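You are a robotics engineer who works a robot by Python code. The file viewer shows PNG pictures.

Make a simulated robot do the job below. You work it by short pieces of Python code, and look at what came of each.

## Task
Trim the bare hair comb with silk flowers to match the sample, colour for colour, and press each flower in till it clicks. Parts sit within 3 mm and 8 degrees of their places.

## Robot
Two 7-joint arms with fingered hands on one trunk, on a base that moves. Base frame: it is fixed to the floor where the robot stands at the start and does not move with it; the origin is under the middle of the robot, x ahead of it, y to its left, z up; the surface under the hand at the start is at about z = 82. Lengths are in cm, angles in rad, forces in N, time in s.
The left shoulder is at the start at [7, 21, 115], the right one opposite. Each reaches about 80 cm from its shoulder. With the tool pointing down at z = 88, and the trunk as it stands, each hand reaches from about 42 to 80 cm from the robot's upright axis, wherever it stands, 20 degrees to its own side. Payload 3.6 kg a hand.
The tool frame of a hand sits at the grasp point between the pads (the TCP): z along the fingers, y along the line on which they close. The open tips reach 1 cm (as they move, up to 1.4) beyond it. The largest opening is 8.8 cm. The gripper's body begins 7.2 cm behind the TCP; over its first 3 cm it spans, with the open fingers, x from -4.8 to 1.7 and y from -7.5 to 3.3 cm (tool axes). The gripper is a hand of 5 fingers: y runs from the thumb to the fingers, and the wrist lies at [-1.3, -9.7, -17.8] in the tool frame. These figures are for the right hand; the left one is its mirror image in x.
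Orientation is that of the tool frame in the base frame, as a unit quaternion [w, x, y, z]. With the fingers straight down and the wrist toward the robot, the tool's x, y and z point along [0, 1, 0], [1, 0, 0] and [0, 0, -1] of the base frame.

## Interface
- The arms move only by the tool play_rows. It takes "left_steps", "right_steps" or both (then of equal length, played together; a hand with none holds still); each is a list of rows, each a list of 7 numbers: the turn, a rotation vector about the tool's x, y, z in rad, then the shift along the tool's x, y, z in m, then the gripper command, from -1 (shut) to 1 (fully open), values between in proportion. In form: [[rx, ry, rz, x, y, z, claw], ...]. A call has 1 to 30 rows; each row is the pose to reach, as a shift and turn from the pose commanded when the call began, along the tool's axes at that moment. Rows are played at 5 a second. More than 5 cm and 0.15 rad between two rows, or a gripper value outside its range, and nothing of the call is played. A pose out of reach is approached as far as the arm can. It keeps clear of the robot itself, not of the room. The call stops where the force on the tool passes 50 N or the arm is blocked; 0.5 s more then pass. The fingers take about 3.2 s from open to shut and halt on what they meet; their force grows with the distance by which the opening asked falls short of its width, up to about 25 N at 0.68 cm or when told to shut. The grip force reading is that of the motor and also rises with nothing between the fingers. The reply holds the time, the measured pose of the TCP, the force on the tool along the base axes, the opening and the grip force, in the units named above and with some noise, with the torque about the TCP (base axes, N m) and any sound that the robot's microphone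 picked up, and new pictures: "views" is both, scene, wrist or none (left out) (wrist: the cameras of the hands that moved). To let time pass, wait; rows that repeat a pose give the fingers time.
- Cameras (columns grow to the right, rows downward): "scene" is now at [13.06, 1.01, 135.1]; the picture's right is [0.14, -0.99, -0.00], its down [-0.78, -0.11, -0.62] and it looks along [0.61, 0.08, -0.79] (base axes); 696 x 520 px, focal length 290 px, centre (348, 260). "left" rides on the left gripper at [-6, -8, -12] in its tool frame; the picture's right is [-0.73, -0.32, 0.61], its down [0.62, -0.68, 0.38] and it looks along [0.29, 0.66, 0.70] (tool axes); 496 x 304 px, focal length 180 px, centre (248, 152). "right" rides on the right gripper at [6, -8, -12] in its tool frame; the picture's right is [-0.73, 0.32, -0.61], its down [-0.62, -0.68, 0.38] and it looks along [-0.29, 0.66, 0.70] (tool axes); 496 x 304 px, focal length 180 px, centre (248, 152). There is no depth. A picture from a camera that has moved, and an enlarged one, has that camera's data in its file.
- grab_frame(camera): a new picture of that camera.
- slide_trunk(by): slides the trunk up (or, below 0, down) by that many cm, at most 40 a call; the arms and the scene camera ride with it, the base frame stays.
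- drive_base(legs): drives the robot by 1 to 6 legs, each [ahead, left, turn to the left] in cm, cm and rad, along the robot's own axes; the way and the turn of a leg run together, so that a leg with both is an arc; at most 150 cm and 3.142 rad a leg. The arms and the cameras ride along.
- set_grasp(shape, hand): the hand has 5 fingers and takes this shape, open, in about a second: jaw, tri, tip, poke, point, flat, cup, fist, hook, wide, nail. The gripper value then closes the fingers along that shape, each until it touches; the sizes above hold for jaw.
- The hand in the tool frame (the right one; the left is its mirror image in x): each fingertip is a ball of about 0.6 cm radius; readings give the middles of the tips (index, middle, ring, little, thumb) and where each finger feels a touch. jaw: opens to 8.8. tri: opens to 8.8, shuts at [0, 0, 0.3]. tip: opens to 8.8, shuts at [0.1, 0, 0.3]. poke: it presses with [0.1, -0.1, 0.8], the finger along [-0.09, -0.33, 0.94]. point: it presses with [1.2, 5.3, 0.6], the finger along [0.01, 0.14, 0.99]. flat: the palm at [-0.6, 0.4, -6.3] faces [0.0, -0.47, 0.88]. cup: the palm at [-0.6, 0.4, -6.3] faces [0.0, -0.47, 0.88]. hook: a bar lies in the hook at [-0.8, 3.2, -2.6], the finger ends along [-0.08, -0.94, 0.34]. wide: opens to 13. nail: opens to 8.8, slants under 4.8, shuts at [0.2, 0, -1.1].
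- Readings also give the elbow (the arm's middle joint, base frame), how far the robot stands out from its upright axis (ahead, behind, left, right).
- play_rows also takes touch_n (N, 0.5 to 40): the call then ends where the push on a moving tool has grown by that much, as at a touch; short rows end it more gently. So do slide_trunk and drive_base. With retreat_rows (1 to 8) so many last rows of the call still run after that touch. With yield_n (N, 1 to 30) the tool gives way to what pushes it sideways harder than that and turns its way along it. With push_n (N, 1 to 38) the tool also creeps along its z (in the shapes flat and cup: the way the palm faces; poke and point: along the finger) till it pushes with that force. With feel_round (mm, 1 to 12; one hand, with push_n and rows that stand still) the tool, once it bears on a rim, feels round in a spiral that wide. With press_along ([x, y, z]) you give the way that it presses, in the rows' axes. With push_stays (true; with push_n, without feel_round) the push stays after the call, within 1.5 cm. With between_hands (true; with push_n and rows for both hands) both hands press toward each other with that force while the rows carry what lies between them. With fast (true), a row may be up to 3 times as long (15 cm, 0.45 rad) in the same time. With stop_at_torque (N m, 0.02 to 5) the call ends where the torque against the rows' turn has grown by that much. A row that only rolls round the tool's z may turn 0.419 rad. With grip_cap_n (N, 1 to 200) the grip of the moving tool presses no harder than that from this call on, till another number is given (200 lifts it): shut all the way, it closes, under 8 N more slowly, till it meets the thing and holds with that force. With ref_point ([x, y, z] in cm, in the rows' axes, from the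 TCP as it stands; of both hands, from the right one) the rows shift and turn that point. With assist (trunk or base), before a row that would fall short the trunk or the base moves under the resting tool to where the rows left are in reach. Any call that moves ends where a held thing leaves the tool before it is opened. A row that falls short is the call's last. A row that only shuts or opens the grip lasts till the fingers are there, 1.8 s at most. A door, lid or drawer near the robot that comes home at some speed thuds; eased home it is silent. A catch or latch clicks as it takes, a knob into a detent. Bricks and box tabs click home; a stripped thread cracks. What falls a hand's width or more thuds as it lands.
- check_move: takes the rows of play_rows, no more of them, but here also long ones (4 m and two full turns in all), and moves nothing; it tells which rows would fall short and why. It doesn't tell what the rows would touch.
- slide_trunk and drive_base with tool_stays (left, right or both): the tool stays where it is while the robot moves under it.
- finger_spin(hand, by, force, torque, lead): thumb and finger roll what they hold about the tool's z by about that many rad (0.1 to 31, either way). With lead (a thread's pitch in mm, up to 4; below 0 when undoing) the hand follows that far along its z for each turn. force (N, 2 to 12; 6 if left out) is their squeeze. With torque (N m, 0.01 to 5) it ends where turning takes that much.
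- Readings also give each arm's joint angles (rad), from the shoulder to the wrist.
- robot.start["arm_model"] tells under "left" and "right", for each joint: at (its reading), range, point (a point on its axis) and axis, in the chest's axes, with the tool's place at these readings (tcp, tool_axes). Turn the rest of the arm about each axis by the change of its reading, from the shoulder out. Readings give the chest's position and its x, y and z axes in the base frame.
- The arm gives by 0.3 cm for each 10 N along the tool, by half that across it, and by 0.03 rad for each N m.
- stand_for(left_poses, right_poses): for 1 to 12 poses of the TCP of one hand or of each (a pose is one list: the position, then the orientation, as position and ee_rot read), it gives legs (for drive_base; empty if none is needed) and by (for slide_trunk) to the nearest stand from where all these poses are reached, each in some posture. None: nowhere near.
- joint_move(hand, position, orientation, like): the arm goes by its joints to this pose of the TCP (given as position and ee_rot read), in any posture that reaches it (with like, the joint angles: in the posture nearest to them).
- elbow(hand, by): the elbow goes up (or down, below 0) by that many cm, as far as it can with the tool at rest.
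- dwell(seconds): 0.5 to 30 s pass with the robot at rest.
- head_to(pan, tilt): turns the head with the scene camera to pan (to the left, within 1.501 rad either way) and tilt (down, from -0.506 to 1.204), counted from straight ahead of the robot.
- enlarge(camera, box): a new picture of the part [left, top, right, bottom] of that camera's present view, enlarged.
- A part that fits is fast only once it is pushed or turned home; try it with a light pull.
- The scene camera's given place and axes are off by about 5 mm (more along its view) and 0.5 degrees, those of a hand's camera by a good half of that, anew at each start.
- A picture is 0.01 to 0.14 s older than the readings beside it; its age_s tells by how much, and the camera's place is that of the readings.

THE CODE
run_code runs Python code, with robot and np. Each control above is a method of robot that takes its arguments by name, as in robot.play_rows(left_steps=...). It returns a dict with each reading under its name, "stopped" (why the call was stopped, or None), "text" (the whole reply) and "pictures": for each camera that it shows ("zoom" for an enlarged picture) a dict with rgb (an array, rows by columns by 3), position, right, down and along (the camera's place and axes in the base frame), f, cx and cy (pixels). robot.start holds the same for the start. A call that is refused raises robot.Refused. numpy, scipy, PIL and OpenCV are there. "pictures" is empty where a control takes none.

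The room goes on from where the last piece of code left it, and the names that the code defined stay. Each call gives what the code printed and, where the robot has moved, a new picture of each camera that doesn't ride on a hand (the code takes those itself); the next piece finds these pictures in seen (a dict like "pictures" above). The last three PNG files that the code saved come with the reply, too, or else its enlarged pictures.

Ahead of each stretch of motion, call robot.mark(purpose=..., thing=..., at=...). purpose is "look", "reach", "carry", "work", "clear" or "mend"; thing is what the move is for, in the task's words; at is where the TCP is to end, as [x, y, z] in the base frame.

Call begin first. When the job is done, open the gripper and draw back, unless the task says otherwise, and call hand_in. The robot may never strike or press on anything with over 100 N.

Request:
begin()

```text
The code runs in /workdir/runs/start0.
time: 0.0
left_position: [55.5, 12.58, 105.09]
left_ee_rot: [-0.001, 0.707, 0.707, 0.0]
left_wrist_force: [0.2, -0.4, 0.0]
left_wrist_torque: [0.01, 0.0, -0.01]
left_finger_gap: 8.76
left_grasp_force: 0.0
left_shape: jaw
left_fingertips: [[-0.53, 4.9, 0.21], [0.92, 5.0, 0.31], [2.31, 4.95, 0.01], [3.54, 4.79, -1.49], [0.05, -5.05, 0.08]]
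left_joint angles: [1.747, 0.73, -1.539, 1.887, 1.147, -1.414, 1.185]
left_elbow: [31.26, 39.18, 119.2]
right_position: [51.54, -24.18, 112.71]
right_ee_rot: [-0.001, 0.708, 0.707, 0.0]
right_wrist_force: [0.4, 0.4, 0.3]
right_wrist_torque: [-0.02, 0.0, 0.02]
right_finger_gap: 8.75
right_grasp_force: 0.1
right_shape: jaw
right_fingertips: [[0.52, 4.9, 0.24], [-0.89, 4.94, 0.32], [-2.36, 5.01, 0.01], [-3.56, 4.8, -1.62], [0.0, -5.03, 0.11]]
right_joint angles: [2.042, 1.061, -1.625, 1.963, 1.41, -1.414, 0.918]
right_elbow: [22.44, -46.52, 122.69]
trunk travel left (down, up): [-68.6, 25.4]
robot x, y, heading: [-0.03, -0.01, -0.003]
stands out: [61.8, 26.7, 45.5, 53.1]
chest position: [0.31, -0.02, 115.0]
chest axes: [[1.0, 0.0, -0.0029], [0.0, 1.0, 0.0004], [0.0029, -0.0004, 1.0]]
head pan, tilt: [0.138, 0.906]
at 0 s; pictures: scene
```

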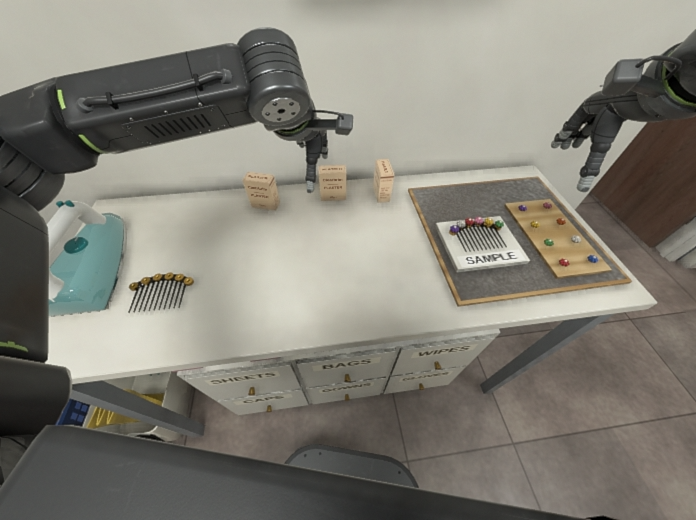

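```python
from PIL import Image
def save(p,name):
    Image.fromarray(np.asarray(p['rgb']).astype(np.uint8)).save(name)
print(robot.start.keys())
s=robot.start['pictures']['scene']
print({k:v for k,v in s.items() if k!='rgb'})
z1=robot.enlarge(camera='scene',box=[435,195,545,278])['pictures']['zoom']
z2=robot.enlarge(camera='scene',box=[495,190,625,287])['pictures']['zoom']
z3=robot.enlarge(camera='scene',box=[110,255,210,330])['pictures']['zoom']
for z in (z1,z2,z3): print({k:v for k,v in z.items() if k!='rgb'}, z['rgb'].shape)
print(robot.start['arm_model'])
```

```text
dict_keys(['stopped', 'text', 'time', 'left_position', 'left_ee_rot', 'left_wrist_force', 'left_wrist_torque', 'left_finger_gap', 'left_grasp_force', 'left_shape', 'left_fingertips', 'left_joint angles', 'left_elbow', 'right_position', 'right_ee_rot', 'right_wrist_force', 'right_wrist_torque', 'right_finger_gap', 'right_grasp_force', 'right_shape', 'right_fingertips', 'right_joint angles', 'right_elbow', 'trunk travel left (down, up)', 'robot x, y, heading', 'stands out', 'chest position', 'chest axes', 'head pan, tilt', 'pictures', 'arm_model'])
{'position': array([ 13.06,   1.01, 135.1 ]), 'right': array([ 1.370e-01, -9.906e-01, -8.000e-04]), 'down': array([-0.7808, -0.1075, -0.6154]), 'along': array([ 0.6095,  0.0849, -0.7882]), 'f': 290.5, 'cx': 348.0, 'cy': 260.0, 'age_s': 0.079}
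{'position': array([ 13.06,   1.01, 135.1 ]), 'right': array([ 1.370e-01, -9.906e-01, -8.000e-04]), 'down': array([-0.7808, -0.1075, -0.6154]), 'along': array([ 0.6095,  0.0849, -0.7882]), 'f': 1820.1, 'cx': -541.6, 'cy': 407.2, 'age_s': 0.079} (520, 696, 3)
{'position': array([ 13.06,   1.01, 135.1 ]), 'right': array([ 1.370e-01, -9.906e-01, -8.000e-04]), 'down': array([-0.7808, -0.1075, -0.6154]), 'along': array([ 0.6095,  0.0849, -0.7882]), 'f': 1555.4, 'cx': -787.0, 'cy': 375.1, 'age_s': 0.079} (520, 696, 3)
{'position': array([ 13.06,   1.01, 135.1 ]), 'right': array([ 1.370e-01, -9.906e-01, -8.000e-04]), 'down': array([-0.7808, -0.1075, -0.6154]), 'along': array([ 0.6095,  0.0849, -0.7882]), 'f': 2014.2, 'cx': 1651.5, 'cy': 34.7, 'age_s': 0.079} (520, 696, 3)
{'left': {'at': [1.7469, 0.73007, -1.5399, 1.886, 1.14598, -1.41337, 1.18438], 'range': [[-1.15192, 2.96706], [-0.40143, 2.56563], [-2.56563, 2.56563], [0.03491, 2.51327], [-2.86234, 2.86234], [-1.41372, 1.41372], [-3.00197, 3.00197]], 'point': [[6.67, 14.28, 0.03], [6.67, 21.08, 0.03], [13.42, 27.21, 1.24], [31.06, 39.37, 4.52], [37.32, 32.02, 5.96], [45.06, 13.9, 7.96], [48.39, 13.9, 3.59]], 'axis': [[0.0, -1.0, 0.0004], [-0.1781, 0.0004, 0.984], [-0.7332, -0.667, -0.1324], [0.1982, -0.0234, -0.9799], [-0.3912, 0.9148, -0.101], [-0.7371, -0.3771, -0.5608], [-0.6056, 0.0003, 0.7958]], 'slides': [False, False, False, False, False, False, False], 'tcp': [54.83, 12.64, -9.77], 'tool_axes': [[-0.0001, 1.0, -0.0004], [1.0, 0.0001, 0.0047], [0.0047, -0.0004, -1.0]]}, 'right': {'at': [2.04273, 1.06116, -1.62525, 1.96315, 1.41092, -1.41302, 0.91822], 'range': [[-1.15192, 2.96706], [-0.40143, 2.56563], [-2.56563, 2.56563], [0.03491, 2.51327], [-2.86234, 2.86234], [-1.41372, 1.41372], [-3.00197, 3.00197]], 'point': [[6.67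, -14.19, 0.04], [6.67, -20.98, 0.04], [10.66, -29.01, 2.1], [22.31, -46.34, 7.91], [29.71, -40.84, 11.12], [41.07, -25.31, 15.83], [44.39, -25.32, 11.45]], 'axis': [[0.0, -1.0, 0.0004], [0.4572, -0.0004, -0.8894], [0.4339, -0.8728, 0.2234], [-0.4143, 0.0269, 0.9098], [0.5734, 0.784, 0.2379], [0.6319, -0.608, 0.4806], [0.6051, -0.0005, -0.7962]], 'slides': [False, False, False, False, False, False, False], 'tcp': [50.83, -24.06, -1.91], 'tool_axes': [[0.001, 1.0, 0.0001], [1.0, -0.001, 0.0041], [0.0041, 0.0001, -1.0]]}}
at 0 s; pictures: 002_zoom.png, 003_zoom.png, 004_zoom.png
```

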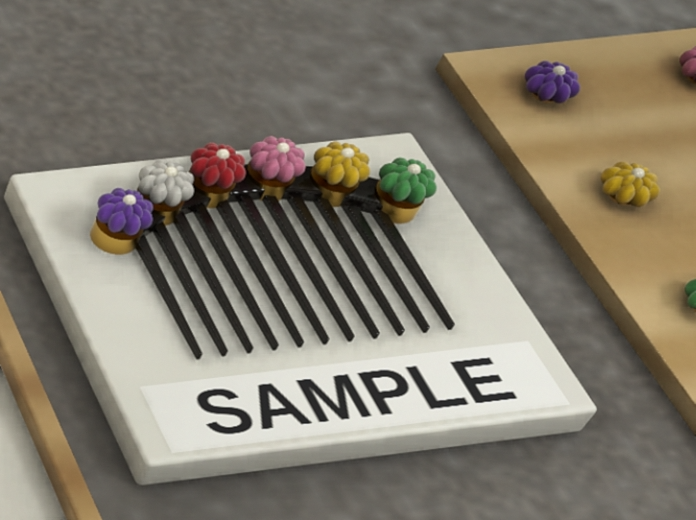

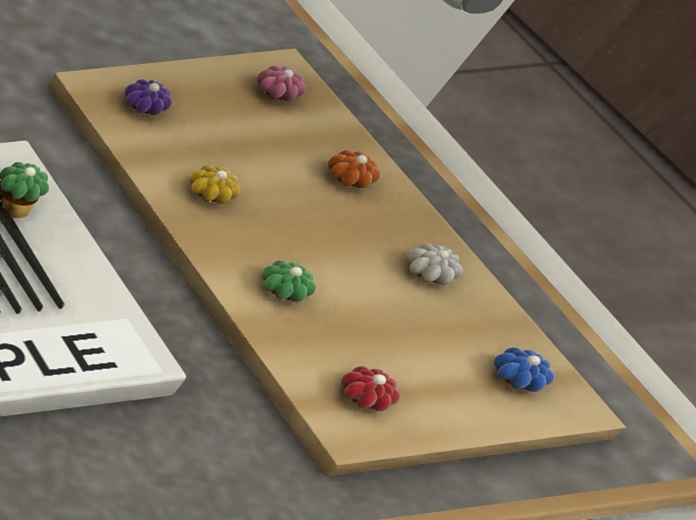

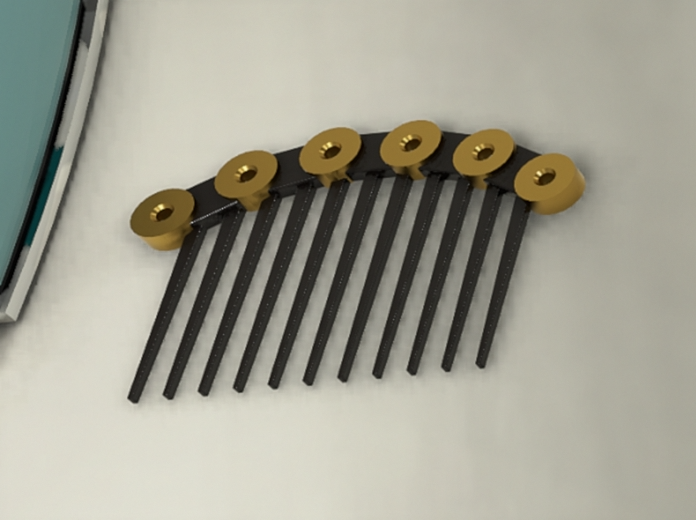

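```python
def ray(p,u,v):
    d=np.array(p['along'])+np.array(p['right'])*(u-p['cx'])/p['f']+np.array(p['down'])*(v-p['cy'])/p['f']
    return np.array(p['position'],float),d/np.linalg.norm(d)
def hit(p,u,v,z):
    o,d=ray(p,u,v); return o+d*(z-o[2])/d[2]
def proj(p,P):
    q=np.array(P,float)-np.array(p['position'])
    a=q@np.array(p['along'])
    return np.array([p['cx']+p['f']*(q@np.array(p['right']))/a, p['cy']+p['f']*(q@np.array(p['down']))/a])
np.set_printoptions(precision=3,suppress=True)
for uv in [(161,213),(245,174),(329,150),(411,144),(483,153),(543,177),(133,401),(482,366)]: print('comb',hit(z3,*uv,83))
for n,uv in dict(purple=(154,87),pink=(289,73),yellow=(222,175),orange=(362,159),green=(296,271),white=(445,253),red=(379,379),blue=(534,360)).items(): print(n,hit(z2,*uv,84.5))
for uv in [(130,200),(172,171),(223,153),(283,147),(347,152),(415,172)]: print('sample',hit(z1,*uv,85.5))
for uv in [(70,385),(655,303),(535,166),(100,200)]: print('table',hit(s,*uv,82))
a=robot.enlarge(camera='scene',box=[445,208,511,257])['pictures']['zoom']; save(a,'a.png')
l=robot.grab_frame(camera='left')['pictures']['left']; save(l,'l.png')
r=robot.grab_frame(camera='right')['pictures']['right']; save(r,'r.png')
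print({k:v for k,v in l.items() if k!='rgb'});print({k:v for k,v in r.items() if k!='rgb'})
```

```text
comb [40.221 51.027 83.   ]
comb [41.917 49.281 83.   ]
comb [43.124 47.175 83.   ]
comb [43.691 44.738 83.   ]
comb [43.677 42.321 83.   ]
comb [43.079 40.025 83.   ]
comb [34.156 48.051 83.   ]
comb [36.593 38.659 83.   ]
purple [ 75.833 -36.075  84.5  ]
pink [ 77.776 -42.806  84.5  ]
yellow [ 70.026 -37.776  84.5  ]
orange [ 71.998 -44.456  84.5  ]
green [ 64.308 -39.442  84.5  ]
white [ 66.31  -46.226  84.5  ]
red [ 58.532 -41.115  84.5  ]
blue [ 60.463 -47.811  84.5  ]
sample [ 64.766 -17.519  85.5  ]
sample [ 66.572 -19.255  85.5  ]
sample [ 67.85  -21.314  85.5  ]
sample [ 68.508 -23.665  85.5  ]
sample [ 68.561 -26.085  85.5  ]
sample [ 67.788 -28.497  85.5  ]
table [20.247 50.799 82.   ]
table [ 51.594 -57.987  82.   ]
table [ 98.651 -45.641  82.   ]
table [65.629 77.618 82.   ]
{'position': array([ 47.38,   6.59, 116.88]), 'right': array([-0.324, -0.726, -0.607]), 'down': array([-0.681,  0.624, -0.383]), 'along': array([ 0.657,  0.289, -0.696]), 'f': 179.7, 'cx': 248.0, 'cy': 152.0, 'age_s': 0.094}
{'position': array([ 43.56, -18.18, 124.64]), 'right': array([ 0.323, -0.727,  0.606]), 'down': array([-0.682, -0.623, -0.384]), 'along': array([ 0.656, -0.289, -0.697]), 'f': 179.7, 'cx': 248.0, 'cy': 152.0, 'age_s': 0.103}
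at 0 s; pictures: a.png, l.png, r.png
```

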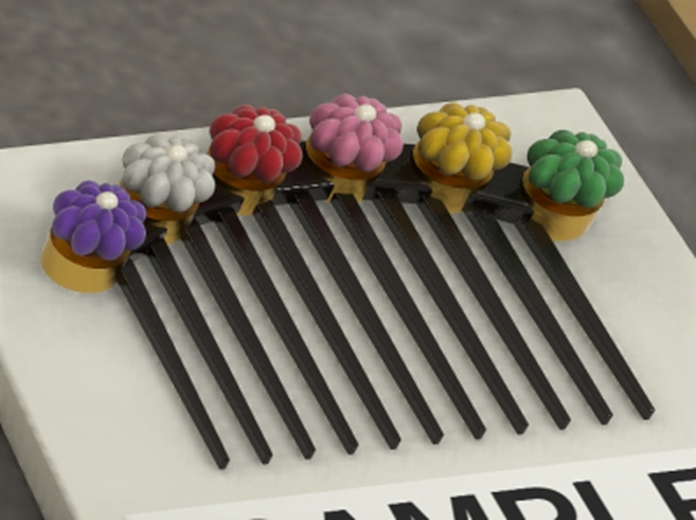

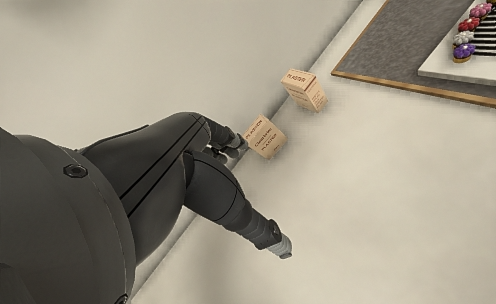

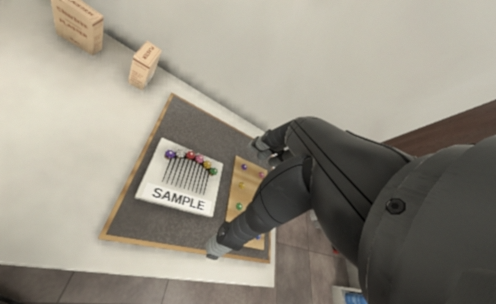

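```python
from scipy.spatial.transform import Rotation as Rot
import cv2
def zoom(cam,box): 
    return robot.enlarge(camera=cam,box=[float(b) for b in box])['pictures']['zoom']
zl0=zoom('left',[416,0,496,70]); save(zl0,'a.png')
zr0=zoom('right',[150,135,233,186]); save(zr0,'b.png')
zr1=zoom('right',[200,155,290,220]); save(zr1,'c.png')
for z in (zl0,zr0,zr1): print({k:v for k,v in z.items() if k!='rgb'}, z['rgb'].shape)
R0=np.array([[0,1,0],[1,0,0],[0,0,-1.]]).T
def Rdown(yaw_deg): return Rot.from_euler('z',yaw_deg,degrees=True).as_matrix()@R0
def quat(R):
    q=Rot.from_matrix(R).as_quat(); return [q[3],q[0],q[1],q[2]]
def Rq(q): return Rot.from_quat([q[1],q[2],q[3],q[0]]).as_matrix()
def pose(P,yaw): return [float(x) for x in list(P)+quat(Rdown(yaw))]
for py in (-30,-50,-70):
    ps=[pose([40.2,51,84],40),pose([43.1,40,84],-5),pose([43,45,92],15),pose([77.8,-42.8,84],py),pose([58.5,-41,84],py),pose([66.3,-46.2,84],py),pose([77.8,-42.8,92],py)]
    print(py,robot.stand_for(left_poses=ps)['text'])
for py in (-30,0,20):
    ps=[pose([40.2,51,84],40),pose([43.1,40,84],-5),pose([43,45,92],15),pose([77.8,-42.8,84],py),pose([58.5,-41,84],py),pose([66.3,-46.2,84],py),pose([77.8,-42.8,92],py)]
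    print(py,robot.stand_for(right_poses=ps)['text'])
```

```text
{'position': array([ 47.38,   6.59, 116.88]), 'right': array([-0.324, -0.726, -0.607]), 'down': array([-0.681,  0.624, -0.383]), 'along': array([ 0.657,  0.289, -0.696]), 'f': 780.5, 'cx': -581.0, 'cy': 660.1, 'age_s': 0.094} (304, 496, 3)
{'position': array([ 43.56, -18.18, 124.64]), 'right': array([ 0.323, -0.727,  0.606]), 'down': array([-0.682, -0.623, -0.384]), 'along': array([ 0.656, -0.289, -0.697]), 'f': 1071.3, 'cx': 584.8, 'cy': 101.3, 'age_s': 0.103} (304, 496, 3)
{'position': array([ 43.56, -18.18, 124.64]), 'right': array([ 0.323, -0.727,  0.606]), 'down': array([-0.682, -0.623, -0.384]), 'along': array([ 0.656, -0.289, -0.697]), 'f': 840.5, 'cx': 262.0, 'cy': -14.0, 'age_s': 0.103} (304, 496, 3)
-30 legs: [[15.0, -15.0, 0.0], [0.0, 0.0, -0.524]]
by: -10.0
-50 legs: [[15.0, -15.0, 0.0], [0.0, 0.0, -0.524]]
by: -10.0
-70 legs: [[15.0, -15.0, 0.0], [0.0, 0.0, -0.524]]
by: -10.0
-30 legs: [[7.5, 0.0, 0.0], [0.0, 0.0, 1.047]]
by: -10.0
0 legs: [[7.5, 0.0, 0.0], [0.0, 0.0, 1.047]]
by: -10.0
20 legs: [[7.5, -7.5, 0.0], [0.0, 0.0, 1.047]]
by: -10.0
at 0 s; pictures: scene, a.png, b.png, c.png
```

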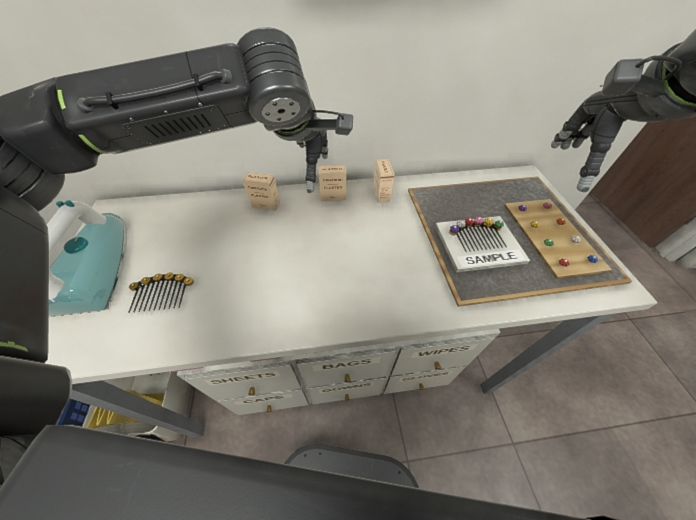

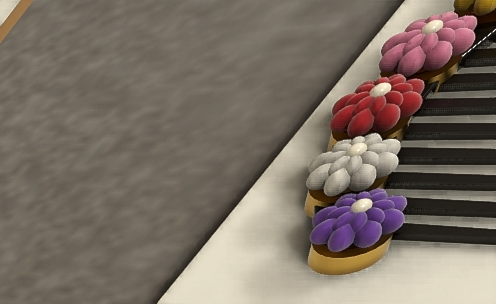

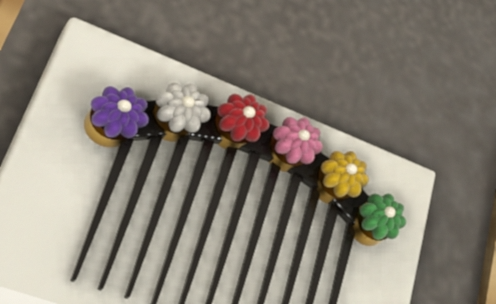

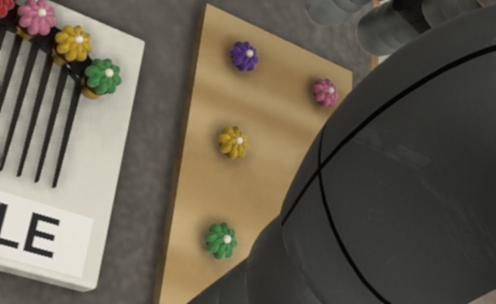

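```python
def tri(obs):
    A=np.zeros((3,3));b=np.zeros(3)
    for p,u,v in obs:
        o,d=ray(p,u,v);M=np.eye(3)-np.outer(d,d);A+=M;b+=M@o
    P=np.linalg.solve(A,b)
    res=[np.linalg.norm(np.cross(P-ray(p,u,v)[0],ray(p,u,v)[1])) for p,u,v in obs]
    return P,np.array(res)
print(tri([(a,106,200),(zl0,361,206),(zr0,124,105)]))
print(tri([(a,176,153),(zl0,358,149),(zr0,189,102)]))
print(tri([(a,264,123),(zl0,380,90),(zr0,249,112)]))
print(tri([(a,365,113),(zl0,433,27),(zr0,304,135)]))
print(tri([(z2,154,87),(zr1,250,53)]))
print(tri([(z2,222,175),(zr1,239,140)]))
print(tri([(z2,296,271),(zr1,227,239)]))
zc0=zoom('scene',[124,262,200,319]); save(zc0,'a.png')
zf0=zoom('scene',[552,245,602,282]); save(zf0,'b.png')
zh0=zoom('scene',[270,110,386,197]); save(zh0,'c.png')
for zz in (15,25,35):
    print(zz,[hit(s,*uv,zz) for uv in [(287,463),(305,447),(350,450),(397,460),(417,487)]])
print([hit(s,*uv,79) for uv in [(178,375),(500,332)]])
```

```text
(array([ 64.087, -17.316,  86.337]), array([0.154, 0.122, 0.038]))
(array([ 65.829, -19.03 ,  86.333]), array([0.176, 0.137, 0.044]))
(array([ 67.111, -21.081,  86.321]), array([0.161, 0.138, 0.026]))
(array([ 67.783, -23.399,  86.332]), array([0.182, 0.146, 0.046]))
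(array([ 76.443, -36.356,  84.044]), array([0.069, 0.069]))
(array([ 70.618, -38.116,  83.995]), array([0.052, 0.052]))
(array([ 64.746, -39.799,  84.066]), array([0.009, 0.009]))
15 [array([16.522, 22.484, 15.   ]), array([21.843, 17.473, 15.   ]), array([23.123,  1.794, 15.   ]), array([ 22.479, -14.468,  15.   ]), array([ 16.08 , -21.168,  15.   ])]
25 [array([16.234, 20.696, 25.   ]), array([21.112, 16.102, 25.   ]), array([22.285,  1.728, 25.   ]), array([ 21.695, -13.179,  25.   ]), array([ 15.828, -19.322,  25.   ])]
35 [array([15.946, 18.908, 35.   ]), array([20.381, 14.731, 35.   ]), array([21.447,  1.663, 35.   ]), array([ 20.91, -11.89,  35.  ]), array([ 15.577, -17.475,  35.   ])]
[array([25.04 , 34.846, 79.   ]), array([ 42.129, -26.413,  79.   ])]
at 0 s; pictures: a.png, b.png, c.png
```

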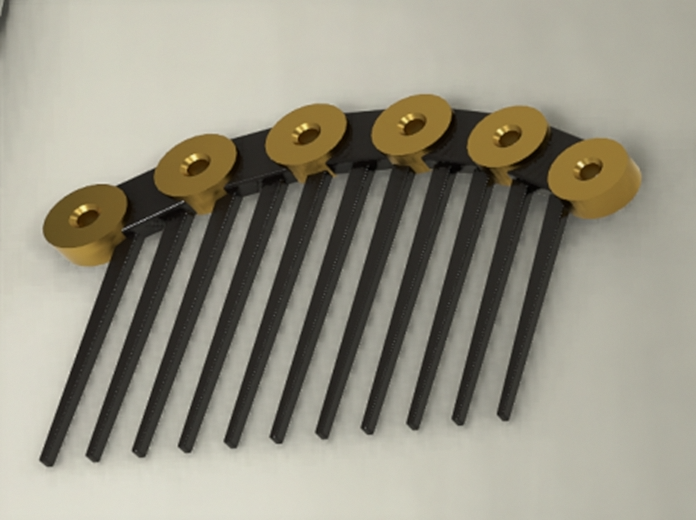

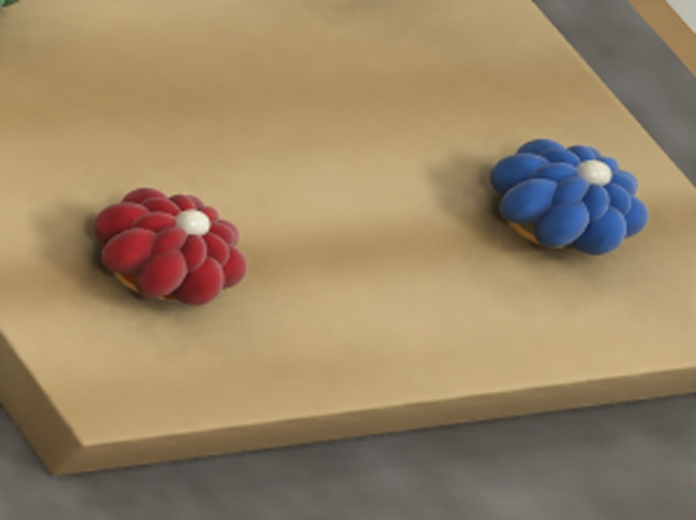

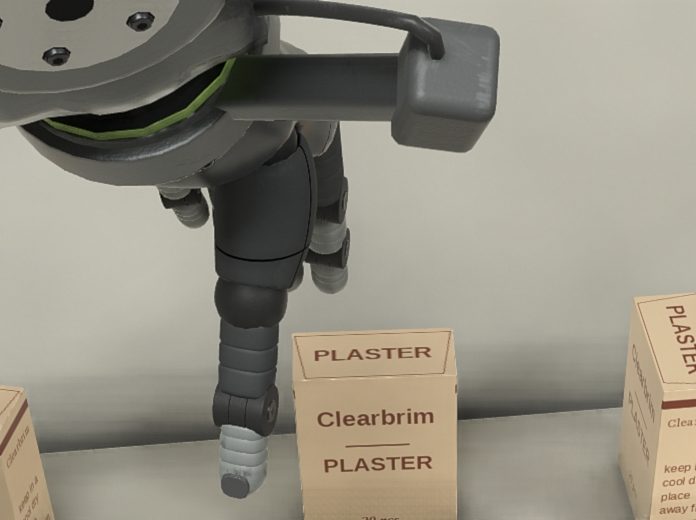

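```python
zi=zoom('scene',[30,190,210,325]); save(zi,'a.png')
zb=zoom('scene',[160,310,440,519]); save(zb,'b.png')
AM=robot.start['arm_model']
def fk(side,q,pts=False):
    m=AM[side];R=np.eye(3);t=np.zeros(3);P=[];Ax=[]
    for i in range(7):
        ax=np.array(m['axis'][i]);ax=ax/np.linalg.norm(ax);p=np.array(m['point'][i])
        P.append(R@p+t);Ax.append(R@ax)
        th=q[i]-m['at'][i];K=np.array([[0,-ax[2],ax[1]],[ax[2],0,-ax[0]],[-ax[1],ax[0],0]])
        Ri=np.eye(3)+np.sin(th)*K+(1-np.cos(th))*K@K
        t=t+R@(p-Ri@p);R=R@Ri
    T=R@np.array(m['tcp'])+t;RT=R@np.array(m['tool_axes']).T
    return (T,RT,np.array(P),np.array(Ax)) if pts else (T,RT)
print(fk('left',robot.start['left_joint angles']))
for uv in [(108,309),(116,280),(123,255),(125,230),(118,215),(50,316)]: print(uv,hit(s,*uv,82.3))
```

```text
(array([54.79 , 12.606, -9.747]), array([[ 0.   ,  1.   ,  0.004],
       [ 1.   , -0.   , -0.001],
       [-0.001,  0.004, -1.   ]]))
(108, 309) [34.659 53.444 82.3  ]
(116, 280) [41.456 56.271 82.3  ]
(123, 255) [48.181 59.043 82.3  ]
(125, 230) [55.719 63.465 82.3  ]
(118, 215) [60.501 68.578 82.3  ]
(50, 316) [31.618 63.97  82.3  ]
at 0 s; pictures: a.png, b.png
```

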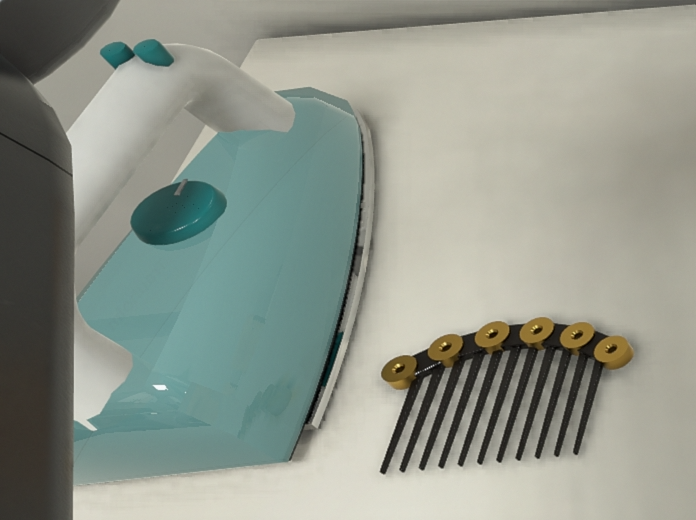

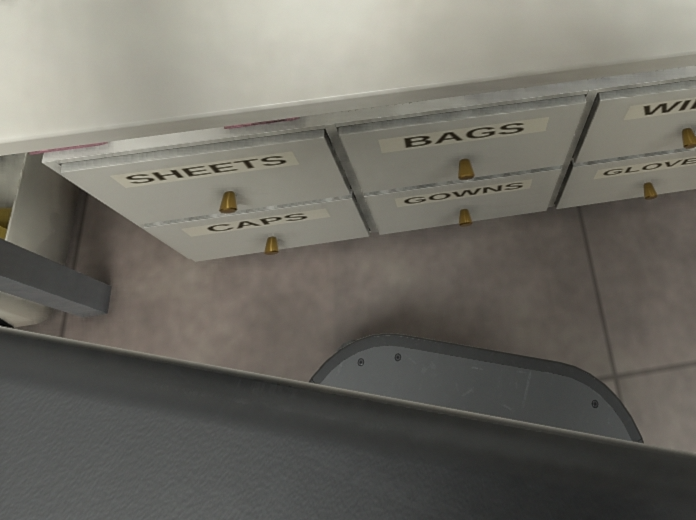

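```python
from scipy.optimize import least_squares, minimize
import time
def Rz(a): return Rot.from_euler('z',a).as_matrix()
def ik(side,P,R,stand,q0=None):
    bx,by,h,dz=stand
    C=np.array([bx,by,115+dz])+Rz(h)@np.array([0.6,0,0]);Pc=Rz(h).T@(np.array(P)-C);Rc=Rz(h).T@R
    rg=np.array(AM[side]['range']);mid=rg.mean(1);hw=(rg[:,1]-rg[:,0])/2
    q=np.array(AM[side]['at'] if q0 is None else q0,float)
    for it in range(150):
        T,RT,Ps,Ax=fk(side,q,True)
        e=np.r_[(Pc-T)/30,Rot.from_matrix(Rc@RT.T).as_rotvec()]
        J=np.vstack([np.cross(Ax,T-Ps).T/30,Ax.T])
        Ji=J.T@np.linalg.inv(J@J.T+1e-4*np.eye(6))
        g=-((q-mid)/hw)**5/hw
        dq=Ji@e+(np.eye(7)-Ji@J)@g*0.3
        dq*=min(1,0.2/np.abs(dq).max()) if np.abs(dq).max()>0 else 1
        q=np.clip(q+dq,rg[:,0],rg[:,1])
        if np.abs(dq).max()<1e-3: break
    T,RT,Ps,Ax=fk(side,q,True)
    return q,np.linalg.norm(Pc-T),(hw-np.abs(q-mid)).min(),(Rz(h)@Ps.T).T+C
for stand in [(13,-15,-0.52,-10),(13,-15,-0.52,0),(12,-15,-0.35,0),(13,-19,-0.35,0),(10,-15,-0.6,0),(14,-22,-0.2,0)]:
    print(stand,'n.base',0.961*stand[0]+0.277*stand[1])
    for P,y in [([40.2,51,84],10),([42,49.3,84],25),([43.1,40,84],-10),([78.3,-43,84],-60),([58.9,-41.4,84],-70),([66.7,-46.5,84],-65),([66,8,95],-30)]:
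        q,e,m,Ps=ik('left',P,Rdown(y),stand)
        print('  ',P,y,q.round(2),round(e,2),round(m,2),'elbow',Ps[3].round(0))
for uv in [(252,208),(277,207),(320,200),(346,199),(377,202),(391,201)]: print(uv,hit(s,*uv,82))
```

```text
(13, -15, -0.52, -10) n.base 8.338000000000001
   [40.2, 51, 84] 10 [ 1.38  2.57 -1.83  1.33  2.38 -0.85 -1.  ] 6.56 0.0 elbow [ 19.  28. 109.]
   [42, 49.3, 84] 25 [ 1.17  2.57 -1.92  1.57  2.41 -0.51 -0.67] 6.96 0.0 elbow [ 19.  27. 113.]
   [43.1, 40, 84] -10 [ 1.17  2.57 -1.89  1.75  2.62 -0.73 -1.29] 8.44 0.0 elbow [ 20.  27. 114.]
   [78.3, -43, 84] -60 [ 1.49  0.33 -1.53  0.93  1.44 -0.9   0.09] 0.0 0.52 elbow [ 59.  -9. 103.]
   [58.9, -41.4, 84] -70 [ 1.59  0.53 -1.7   1.8   1.14 -0.93  0.74] 0.0 0.48 elbow [ 60.  -3. 105.]
   [66.7, -46.5, 84] -65 [ 1.54  0.35 -1.63  1.36  1.26 -0.91  0.5 ] 0.0 0.5 elbow [ 60.  -8. 104.]
   [66, 8, 95] -30 [ 1.11  2.11 -1.02  2.18  1.75 -0.91  0.16] 0.0 0.33 elbow [ 33.  29. 112.]
(13, -15, -0.52, 0) n.base 8.338000000000001
   [40.2, 51, 84] 10 [ 1.59  2.57 -2.02  1.21  2.35 -0.76 -1.13] 3.11 0.0 elbow [ 18.  28. 113.]
   [42, 49.3, 84] 25 [ 1.41  2.57 -2.11  1.46  2.32 -0.4  -0.72] 2.4 0.0 elbow [ 18.  28. 117.]
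   [43.1, 40, 84] -10 [ 1.38  2.57 -2.11  1.63  2.55 -0.62 -1.38] 3.68 0.0 elbow [ 18.  28. 118.]
   [78.3, -43, 84] -60 [ 1.26  0.25 -1.38  0.78  1.29 -0.79 -0.01] 0.0 0.62 elbow [ 58. -11. 106.]
   [58.9, -41.4, 84] -70 [ 1.3   0.5  -1.65  1.71  0.89 -0.88  0.72] 0.0 0.54 elbow [ 59.  -3. 107.]
   [66.7, -46.5, 84] -65 [ 1.28  0.31 -1.55  1.25  1.06 -0.83  0.46] 0.0 0.59 elbow [ 58.  -9. 107.]
   [66, 8, 95] -30 [ 1.09  2.06 -1.35  2.22  1.46 -0.64  0.27] 0.0 0.3 elbow [ 35.  29. 121.]
(12, -15, -0.35, 0) n.base 7.377
   [40.2, 51, 84] 10 [ 1.65  2.47 -1.98  1.36  2.11 -0.71 -0.89] 0.0 0.1 elbow [ 13.  30. 112.]
   [42, 49.3, 84] 25 [ 1.38  2.41 -2.05  1.57  2.01 -0.34 -0.37] 0.0 0.15 elbow [ 14.  31. 118.]
   [43.1, 40, 84] -10 [ 1.46  2.48 -2.02  1.72  2.24 -0.6  -1.07] 0.0 0.09 elbow [ 12.  30. 116.]
   [78.3, -43, 84] -60 [ 1.29 -0.11 -1.47  0.36  1.56 -0.76 -0.32] 3.39 0.29 elbow [ 51. -14. 107.]
   [58.9, -41.4, 84] -70 [ 1.29  0.26 -1.63  1.5   1.   -0.85  0.53] 0.0 0.57 elbow [ 55.  -3. 107.]
   [66.7, -46.5, 84] -65 [ 1.27  0.   -1.51  0.92  1.18 -0.8   0.2 ] 0.0 0.4 elbow [ 53. -10. 106.]
   [66, 8, 95] -30 [ 1.03  1.73 -1.17  2.12  1.38 -0.8   0.33] 0.0 0.39 elbow [ 35.  32. 117.]
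(13, -19, -0.35, 0) n.base 7.2299999999999995
   [40.2, 51, 84] 10 [ 1.81  2.42 -1.91  1.1   2.03 -0.91 -1.  ] 0.0 0.15 elbow [ 16.  26. 109.]
   [42, 49.3, 84] 25 [ 1.58  2.42 -2.01  1.36  1.99 -0.55 -0.52] 0.0 0.14 elbow [ 15.  26. 114.]
   [43.1, 40, 84] -10 [ 1.57  2.47 -2.    1.54  2.23 -0.76 -1.15] 0.0 0.09 elbow [ 13.  26. 114.]
   [78.3, -43, 84] -60 [ 1.28  0.04 -1.37  0.59  1.38 -0.8  -0.22] 0.0 0.44 elbow [ 54. -13. 107.]
   [58.9, -41.4, 84] -70 [ 1.3   0.39 -1.65  1.67  0.95 -0.86  0.6 ] 0.0 0.56 elbow [ 57.  -3. 107.]
   [66.7, -46.5, 84] -65 [ 1.28  0.18 -1.55  1.19  1.11 -0.82  0.34] 0.0 0.58 elbow [ 56.  -9. 106.]
   [66, 8, 95] -30 [ 1.03  1.84 -1.21  2.1   1.52 -0.72  0.15] 0.0 0.42 elbow [ 33.  28. 119.]
(10, -15, -0.6, 0) n.base 5.454999999999999
   [40.2, 51, 84] 10 [ 1.63  2.57 -2.    1.11  2.32 -0.79 -1.12] 3.86 0.0 elbow [ 19.  28. 112.]
   [42, 49.3, 84] 25 [ 1.44  2.57 -2.12  1.37  2.33 -0.43 -0.72] 3.16 0.0 elbow [ 18.  28. 117.]
   [43.1, 40, 84] -10 [ 1.4   2.57 -2.11  1.55  2.57 -0.64 -1.37] 4.44 0.0 elbow [ 18.  28. 118.]
   [78.3, -43, 84] -60 [ 1.26  0.32 -1.32  0.69  1.35 -0.79 -0.13] 0.0 0.62 elbow [ 56. -12. 107.]
   [58.9, -41.4, 84] -70 [ 1.27  0.63 -1.59  1.7   0.93 -0.86  0.64] 0.0 0.56 elbow [ 58.  -3. 107.]
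   [66.7, -46.5, 84] -65 [ 1.27  0.42 -1.5   1.23  1.1  -0.81  0.39] 0.0 0.6 elbow [ 57.  -9. 107.]
   [66, 8, 95] -30 [ 1.14  2.11 -1.41  2.13  1.54 -0.64  0.16] 0.0 0.39 elbow [ 34.  28. 121.]
(14, -22, -0.2, 0) n.base 7.3599999999999985
   [40.2, 51, 84] 10 [ 1.93  2.21 -1.98  1.01  1.99 -0.94 -1.  ] 0.0 0.36 elbow [ 16.  26. 108.]
   [42, 49.3, 84] 25 [ 1.71  2.23 -2.01  1.28  1.89 -0.63 -0.49] 0.0 0.33 elbow [ 14.  26. 111.]
   [43.1, 40, 84] -10 [ 1.7   2.29 -2.    1.47  2.12 -0.84 -1.09] 0.0 0.28 elbow [ 13.  25. 112.]
   [78.3, -43, 84] -60 [ 1.28 -0.17 -1.35  0.4   1.46 -0.8  -0.4 ] 0.0 0.24 elbow [ 52. -16. 107.]
   [58.9, -41.4, 84] -70 [ 1.29  0.28 -1.66  1.65  0.99 -0.85  0.52] 0.0 0.57 elbow [ 55.  -3. 107.]
   [66.7, -46.5, 84] -65 [ 1.27  0.05 -1.56  1.16  1.15 -0.82  0.26] 0.0 0.45 elbow [ 54. -10. 106.]
   [66, 8, 95] -30 [ 1.1   1.64 -1.2   2.01  1.52 -0.83  0.07] 0.0 0.5 elbow [ 32.  27. 116.]
(252, 208) [68.214 34.816 82.   ]
(277, 207) [69.519 28.248 82.   ]
(320, 200) [73.915 17.284 82.   ]
(346, 199) [75.309 10.22  82.   ]
(377, 202) [75.23   1.606 82.   ]
(391, 201) [76.168 -2.184 82.   ]
at 0 s; pictures: none, as the robot has not moved
```

```python
n_=np.array([0.961,0.277,0])
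for uv in [(195,261),(370,236),(553,209)]:
    P=hit(zb,*uv,1.0); print(P,P@n_)
P=hit(zb,108,300,0); print('leg',P,P@n_)
best=[]
for by in (-21,-24,-27):
  for h in (-0.15,-0.22,-0.3):
    bx=(8.5-0.277*by)/0.961
    stand=(bx,by,h,0);ms=[];el=[]
    for P,y in [([40.2,51,83.5],10),([43.1,40,84],-10),([43.1,40,92],-10),([78.3,-43,83.5],-55),([76.4,-36.4,83.5],-50),([66.7,-46.5,84],-55)]:
        q,e,m,Ps=ik('left',P,Rdown(y),stand); ms.append(round(m-e,2)); el.append(round(q[3],2))
    print(np.round(stand,2),ms,el)
```

```text
[30.068 49.21   1.   ] 42.526272166644716
[37.773 21.192  1.   ] 42.17004069654
[46.293 -9.277  1.   ] 41.91808409349935
leg [22.802 61.518  0.   ] 38.95326225796033
[ 14.9  -21.    -0.15   0.  ] [np.float64(0.37), np.float64(0.31), np.float64(0.26), np.float64(-1.36), np.float64(0.53), np.float64(0.34)] [np.float64(1.11), np.float64(1.55), np.float64(1.63), np.float64(0.03), np.float64(1.03), np.float64(1.13)]
[ 14.9  -21.    -0.22   0.  ] [np.float64(0.29), np.float64(0.22), np.float64(0.17), np.float64(0.32), np.float64(0.6), np.float64(0.45)] [np.float64(1.07), np.float64(1.52), np.float64(1.6), np.float64(0.6), np.float64(1.14), np.float64(1.23)]
[ 14.9 -21.   -0.3   0. ] [np.float64(0.22), np.float64(0.13), np.float64(0.08), np.float64(0.51), np.float64(0.6), np.float64(0.54)] [np.float64(0.99), np.float64(1.48), np.float64(1.56), np.float64(0.83), np.float64(1.26), np.float64(1.34)]
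[ 15.76 -24.    -0.15   0.  ] [np.float64(0.41), np.float64(0.33), np.float64(0.3), np.float64(0.35), np.float64(0.6), np.float64(0.46)] [np.float64(0.87), np.float64(1.4), np.float64(1.48), np.float64(0.72), np.float64(1.19), np.float64(1.31)]
[ 15.76 -24.    -0.22   0.  ] [np.float64(0.37), np.float64(0.24), np.float64(0.21), np.float64(0.5), np.float64(0.6), np.float64(0.54)] [np.float64(0.8), np.float64(1.36), np.float64(1.45), np.float64(0.89), np.float64(1.29), np.float64(1.39)]
[ 15.76 -24.    -0.3    0.  ] [np.float64(0.31), np.float64(0.16), np.float64(0.13), np.float64(0.62), np.float64(0.59), np.float64(0.53)] [np.float64(0.69), np.float64(1.31), np.float64(1.4), np.float64(1.04), np.float64(1.39), np.float64(1.49)]
[ 16.63 -27.    -0.15   0.  ] [np.float64(0.25), np.float64(0.37), np.float64(0.35), np.float64(0.5), np.float64(0.6), np.float64(0.54)] [np.float64(0.47), np.float64(1.22), np.float64(1.32), np.float64(0.95), np.float64(1.32), np.float64(1.46)]
[ 16.63 -27.    -0.22   0.  ] [np.float64(-0.09), np.float64(0.29), np.float64(0.27), np.float64(0.62), np.float64(0.6), np.float64(0.53)] [np.float64(0.32), np.float64(1.18), np.float64(1.28), np.float64(1.08), np.float64(1.41), np.float64(1.54)]
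[ 16.63 -27.    -0.3    0.  ] [np.float64(-1.18), np.float64(0.21), np.float64(0.19), np.float64(0.61), np.float64(0.59), np.float64(0.52)] [np.float64(0.12), np.float64(1.12), np.float64(1.22), np.float64(1.2), np.float64(1.51), np.float64(1.63)]
at 0 s; pictures: none, as the robot has not moved
```

```python
robot.mark(purpose='look',thing='silk flowers and the floor beside the robot',at=[55.5,12.6,105.1])
rr=robot.head_to(pan=-0.95,tilt=1.0)
s1=rr['pictures']['scene']
FL0={n:hit(z2,*uv,84.03) for n,uv in dict(purple=(154,87),pink=(289,73),yellow=(222,175),orange=(362,159),green=(296,271),white=(445,253),red=(379,379),blue=(534,360)).items()}
def zoom_at(cam,P,w,full=None):
    if full is None: full=robot.grab_frame(camera=cam)['pictures'][cam]
    H,W=full['rgb'].shape[:2];u,v=proj(full,P);h=w*H/W
    u=np.clip(u,w/2,W-w/2);v=np.clip(v,h/2,H-h/2)
    return zoom(cam,[u-w/2,v-h/2,u+w/2,v+h/2])
zf1=zoom_at('scene',[68,-42,84],130,s1); save(zf1,'a.png')
print(rr['text'])
```

```text
time: 1.7
left_position: [55.48, 12.57, 105.06]
left_ee_rot: [-0.001, 0.707, 0.707, 0.0]
left_wrist_force: [-0.2, -0.5, 0.2]
left_wrist_torque: [0.01, 0.02, 0.0]
left_finger_gap: 8.76
left_grasp_force: 0.0
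left_shape: jaw
left_fingertips: [[-0.53, 4.9, 0.21], [0.92, 5.0, 0.31], [2.31, 4.95, 0.01], [3.54, 4.79, -1.49], [0.05, -5.05, 0.08]]
left_joint angles: [1.747, 0.73, -1.539, 1.887, 1.147, -1.414, 1.185]
left_elbow: [31.26, 39.18, 119.2]
right_position: [51.55, -24.15, 112.73]
right_ee_rot: [-0.002, 0.708, 0.707, -0.001]
right_wrist_force: [0.2, 0.1, -0.5]
right_wrist_torque: [-0.01, -0.02, 0.01]
right_finger_gap: 8.75
right_grasp_force: 0.0
right_shape: jaw
right_fingertips: [[0.52, 4.9, 0.24], [-0.89, 4.94, 0.32], [-2.36, 5.01, 0.01], [-3.56, 4.8, -1.62], [0.0, -5.03, 0.11]]
right_joint angles: [2.042, 1.059, -1.625, 1.962, 1.412, -1.414, 0.918]
right_elbow: [22.44, -46.52, 122.69]
trunk travel left (down, up): [-68.6, 25.4]
robot x, y, heading: [-0.03, -0.01, -0.003]
stands out: [61.8, 26.7, 45.5, 53.1]
chest position: [0.31, -0.02, 115.0]
chest axes: [[1.0, 0.0, -0.0029], [0.0, 1.0, 0.0005], [0.0029, -0.0005, 1.0]]
head pan, tilt: [-0.948, 1.0]
at 2 s; pictures: scene, a.png
```

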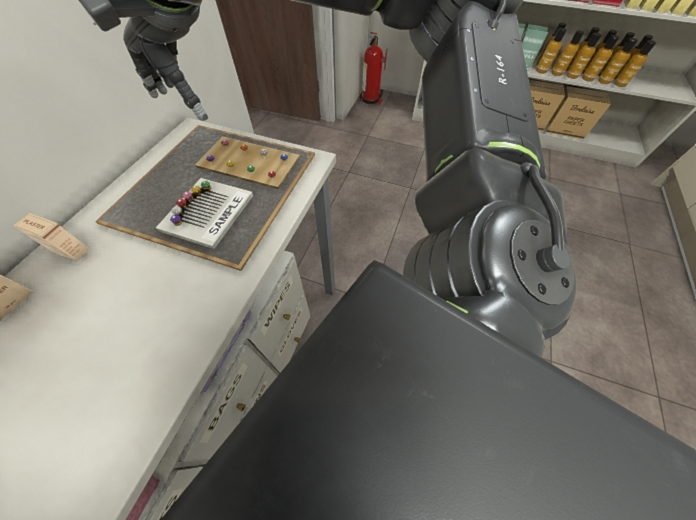

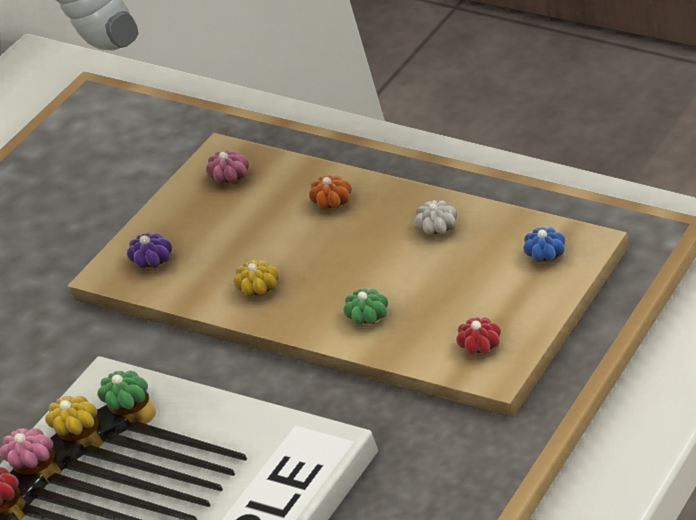

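```python
robot.mark(purpose='reach',thing='purple silk flower',at=[72.4,-21.6,105.1])
rr=robot.drive_base(legs=[[17.66,-21.92,-0.19]])
s2=rr['pictures']['scene']
print(rr['text'])
zf2=zoom_at('scene',[68,-42,84],150,s2)
robot.mark(purpose='look',thing='bare hair comb and silk flowers',at=[float(x) for x in rr['left_position']])
rr=robot.head_to(pan=0.62,tilt=0.85)
s3=rr['pictures']['scene']
zf3=zoom_at('scene',[68,-42,84],150,s3); save(zf3,'a.png')
zc3=zoom_at('scene',[42,45.5,83],70,s3); save(zc3,'b.png')
l3=robot.grab_frame(camera='left')['pictures']['left']; r3=robot.grab_frame(camera='right')['pictures']['right']
Image.fromarray(np.vstack([l3['rgb'],r3['rgb']])).save('c.png')
print(rr['left_position'],rr['left_ee_rot'],rr['robot x, y, heading'])
```

```text
time: 4.4
left_position: [72.12, -22.21, 104.79]
left_ee_rot: [0.0, 0.774, 0.634, 0.0]
left_wrist_force: [-0.3, -0.2, 0.2]
left_wrist_torque: [-0.02, 0.01, 0.01]
left_finger_gap: 8.76
left_grasp_force: 0.1
left_shape: jaw
left_fingertips: [[-0.53, 4.9, 0.21], [0.92, 5.0, 0.31], [2.31, 4.95, 0.01], [3.54, 4.79, -1.49], [0.05, -5.05, 0.08]]
left_joint angles: [1.747, 0.73, -1.539, 1.887, 1.147, -1.414, 1.185]
left_elbow: [53.64, 8.75, 119.58]
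right_position: [61.03, -57.4, 112.67]
right_ee_rot: [0.0, 0.773, 0.634, 0.0]
right_wrist_force: [-0.2, -0.2, -1.0]
right_wrist_torque: [0.0, -0.02, 0.01]
right_finger_gap: 8.75
right_grasp_force: 0.0
right_shape: jaw
right_fingertips: [[0.52, 4.9, 0.24], [-0.89, 4.94, 0.32], [-2.36, 5.01, 0.01], [-3.56, 4.8, -1.62], [0.0, -5.03, 0.11]]
right_joint angles: [2.042, 1.061, -1.625, 1.963, 1.412, -1.414, 0.918]
right_elbow: [28.53, -73.66, 122.78]
trunk travel left (down, up): [-68.6, 25.4]
robot x, y, heading: [15.14, -23.87, -0.198]
stands out: [61.8, 26.7, 45.5, 53.1]
chest position: [15.56, -23.81, 115.03]
chest axes: [[0.9807, -0.1954, -0.0025], [0.1954, 0.9807, 0.0001], [0.0024, -0.0006, 1.0]]
head pan, tilt: [-0.948, 1.0]
[72.16, -22.25, 104.76] [0.0, 0.774, 0.634, 0.0] [15.14, -23.87, -0.198]
at 6 s; pictures: scene, a.png, b.png, c.png
```

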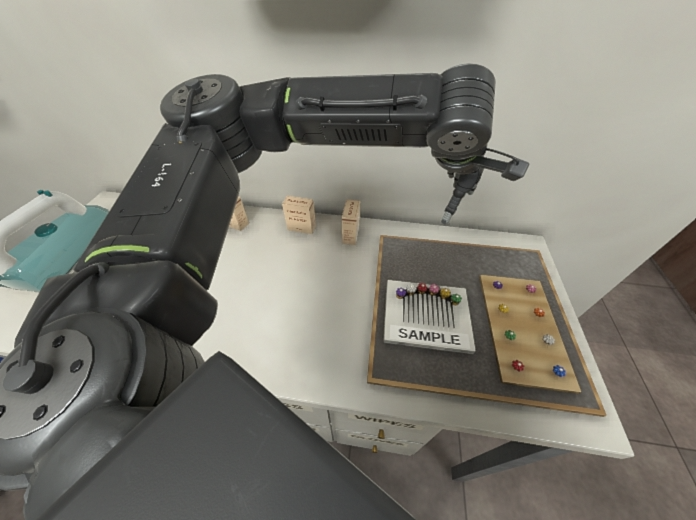

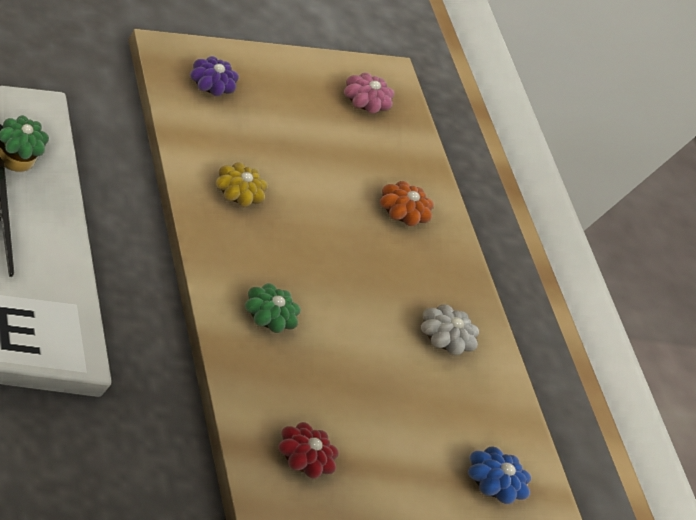

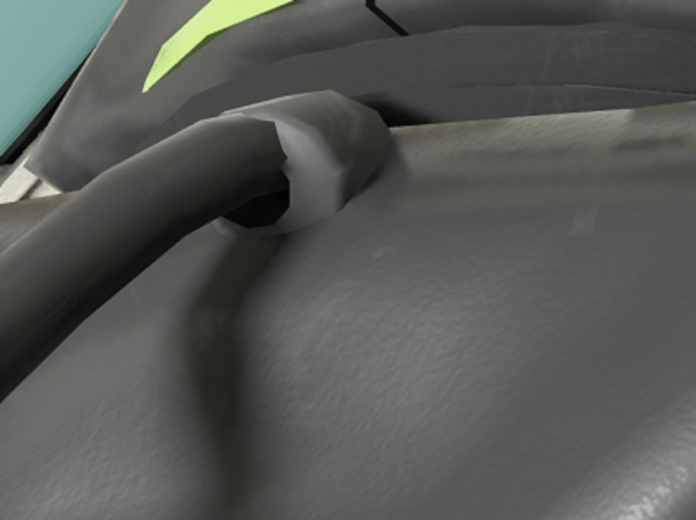

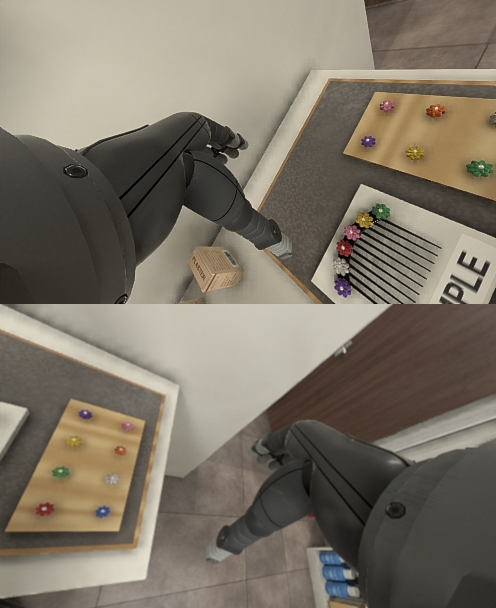

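```python
zl3a=zoom('left',[350,88,496,178]); zl3b=zoom('left',[290,196,466,304]); zr3=zoom('right',[0,95,200,218])
save(zl3a,'a.png');save(zl3b,'b.png');save(zr3,'c.png')
zs3=zoom_at('scene',[67,-23,86],90,s3)
```

```text
at 6 s; pictures: a.png, b.png, c.png
```

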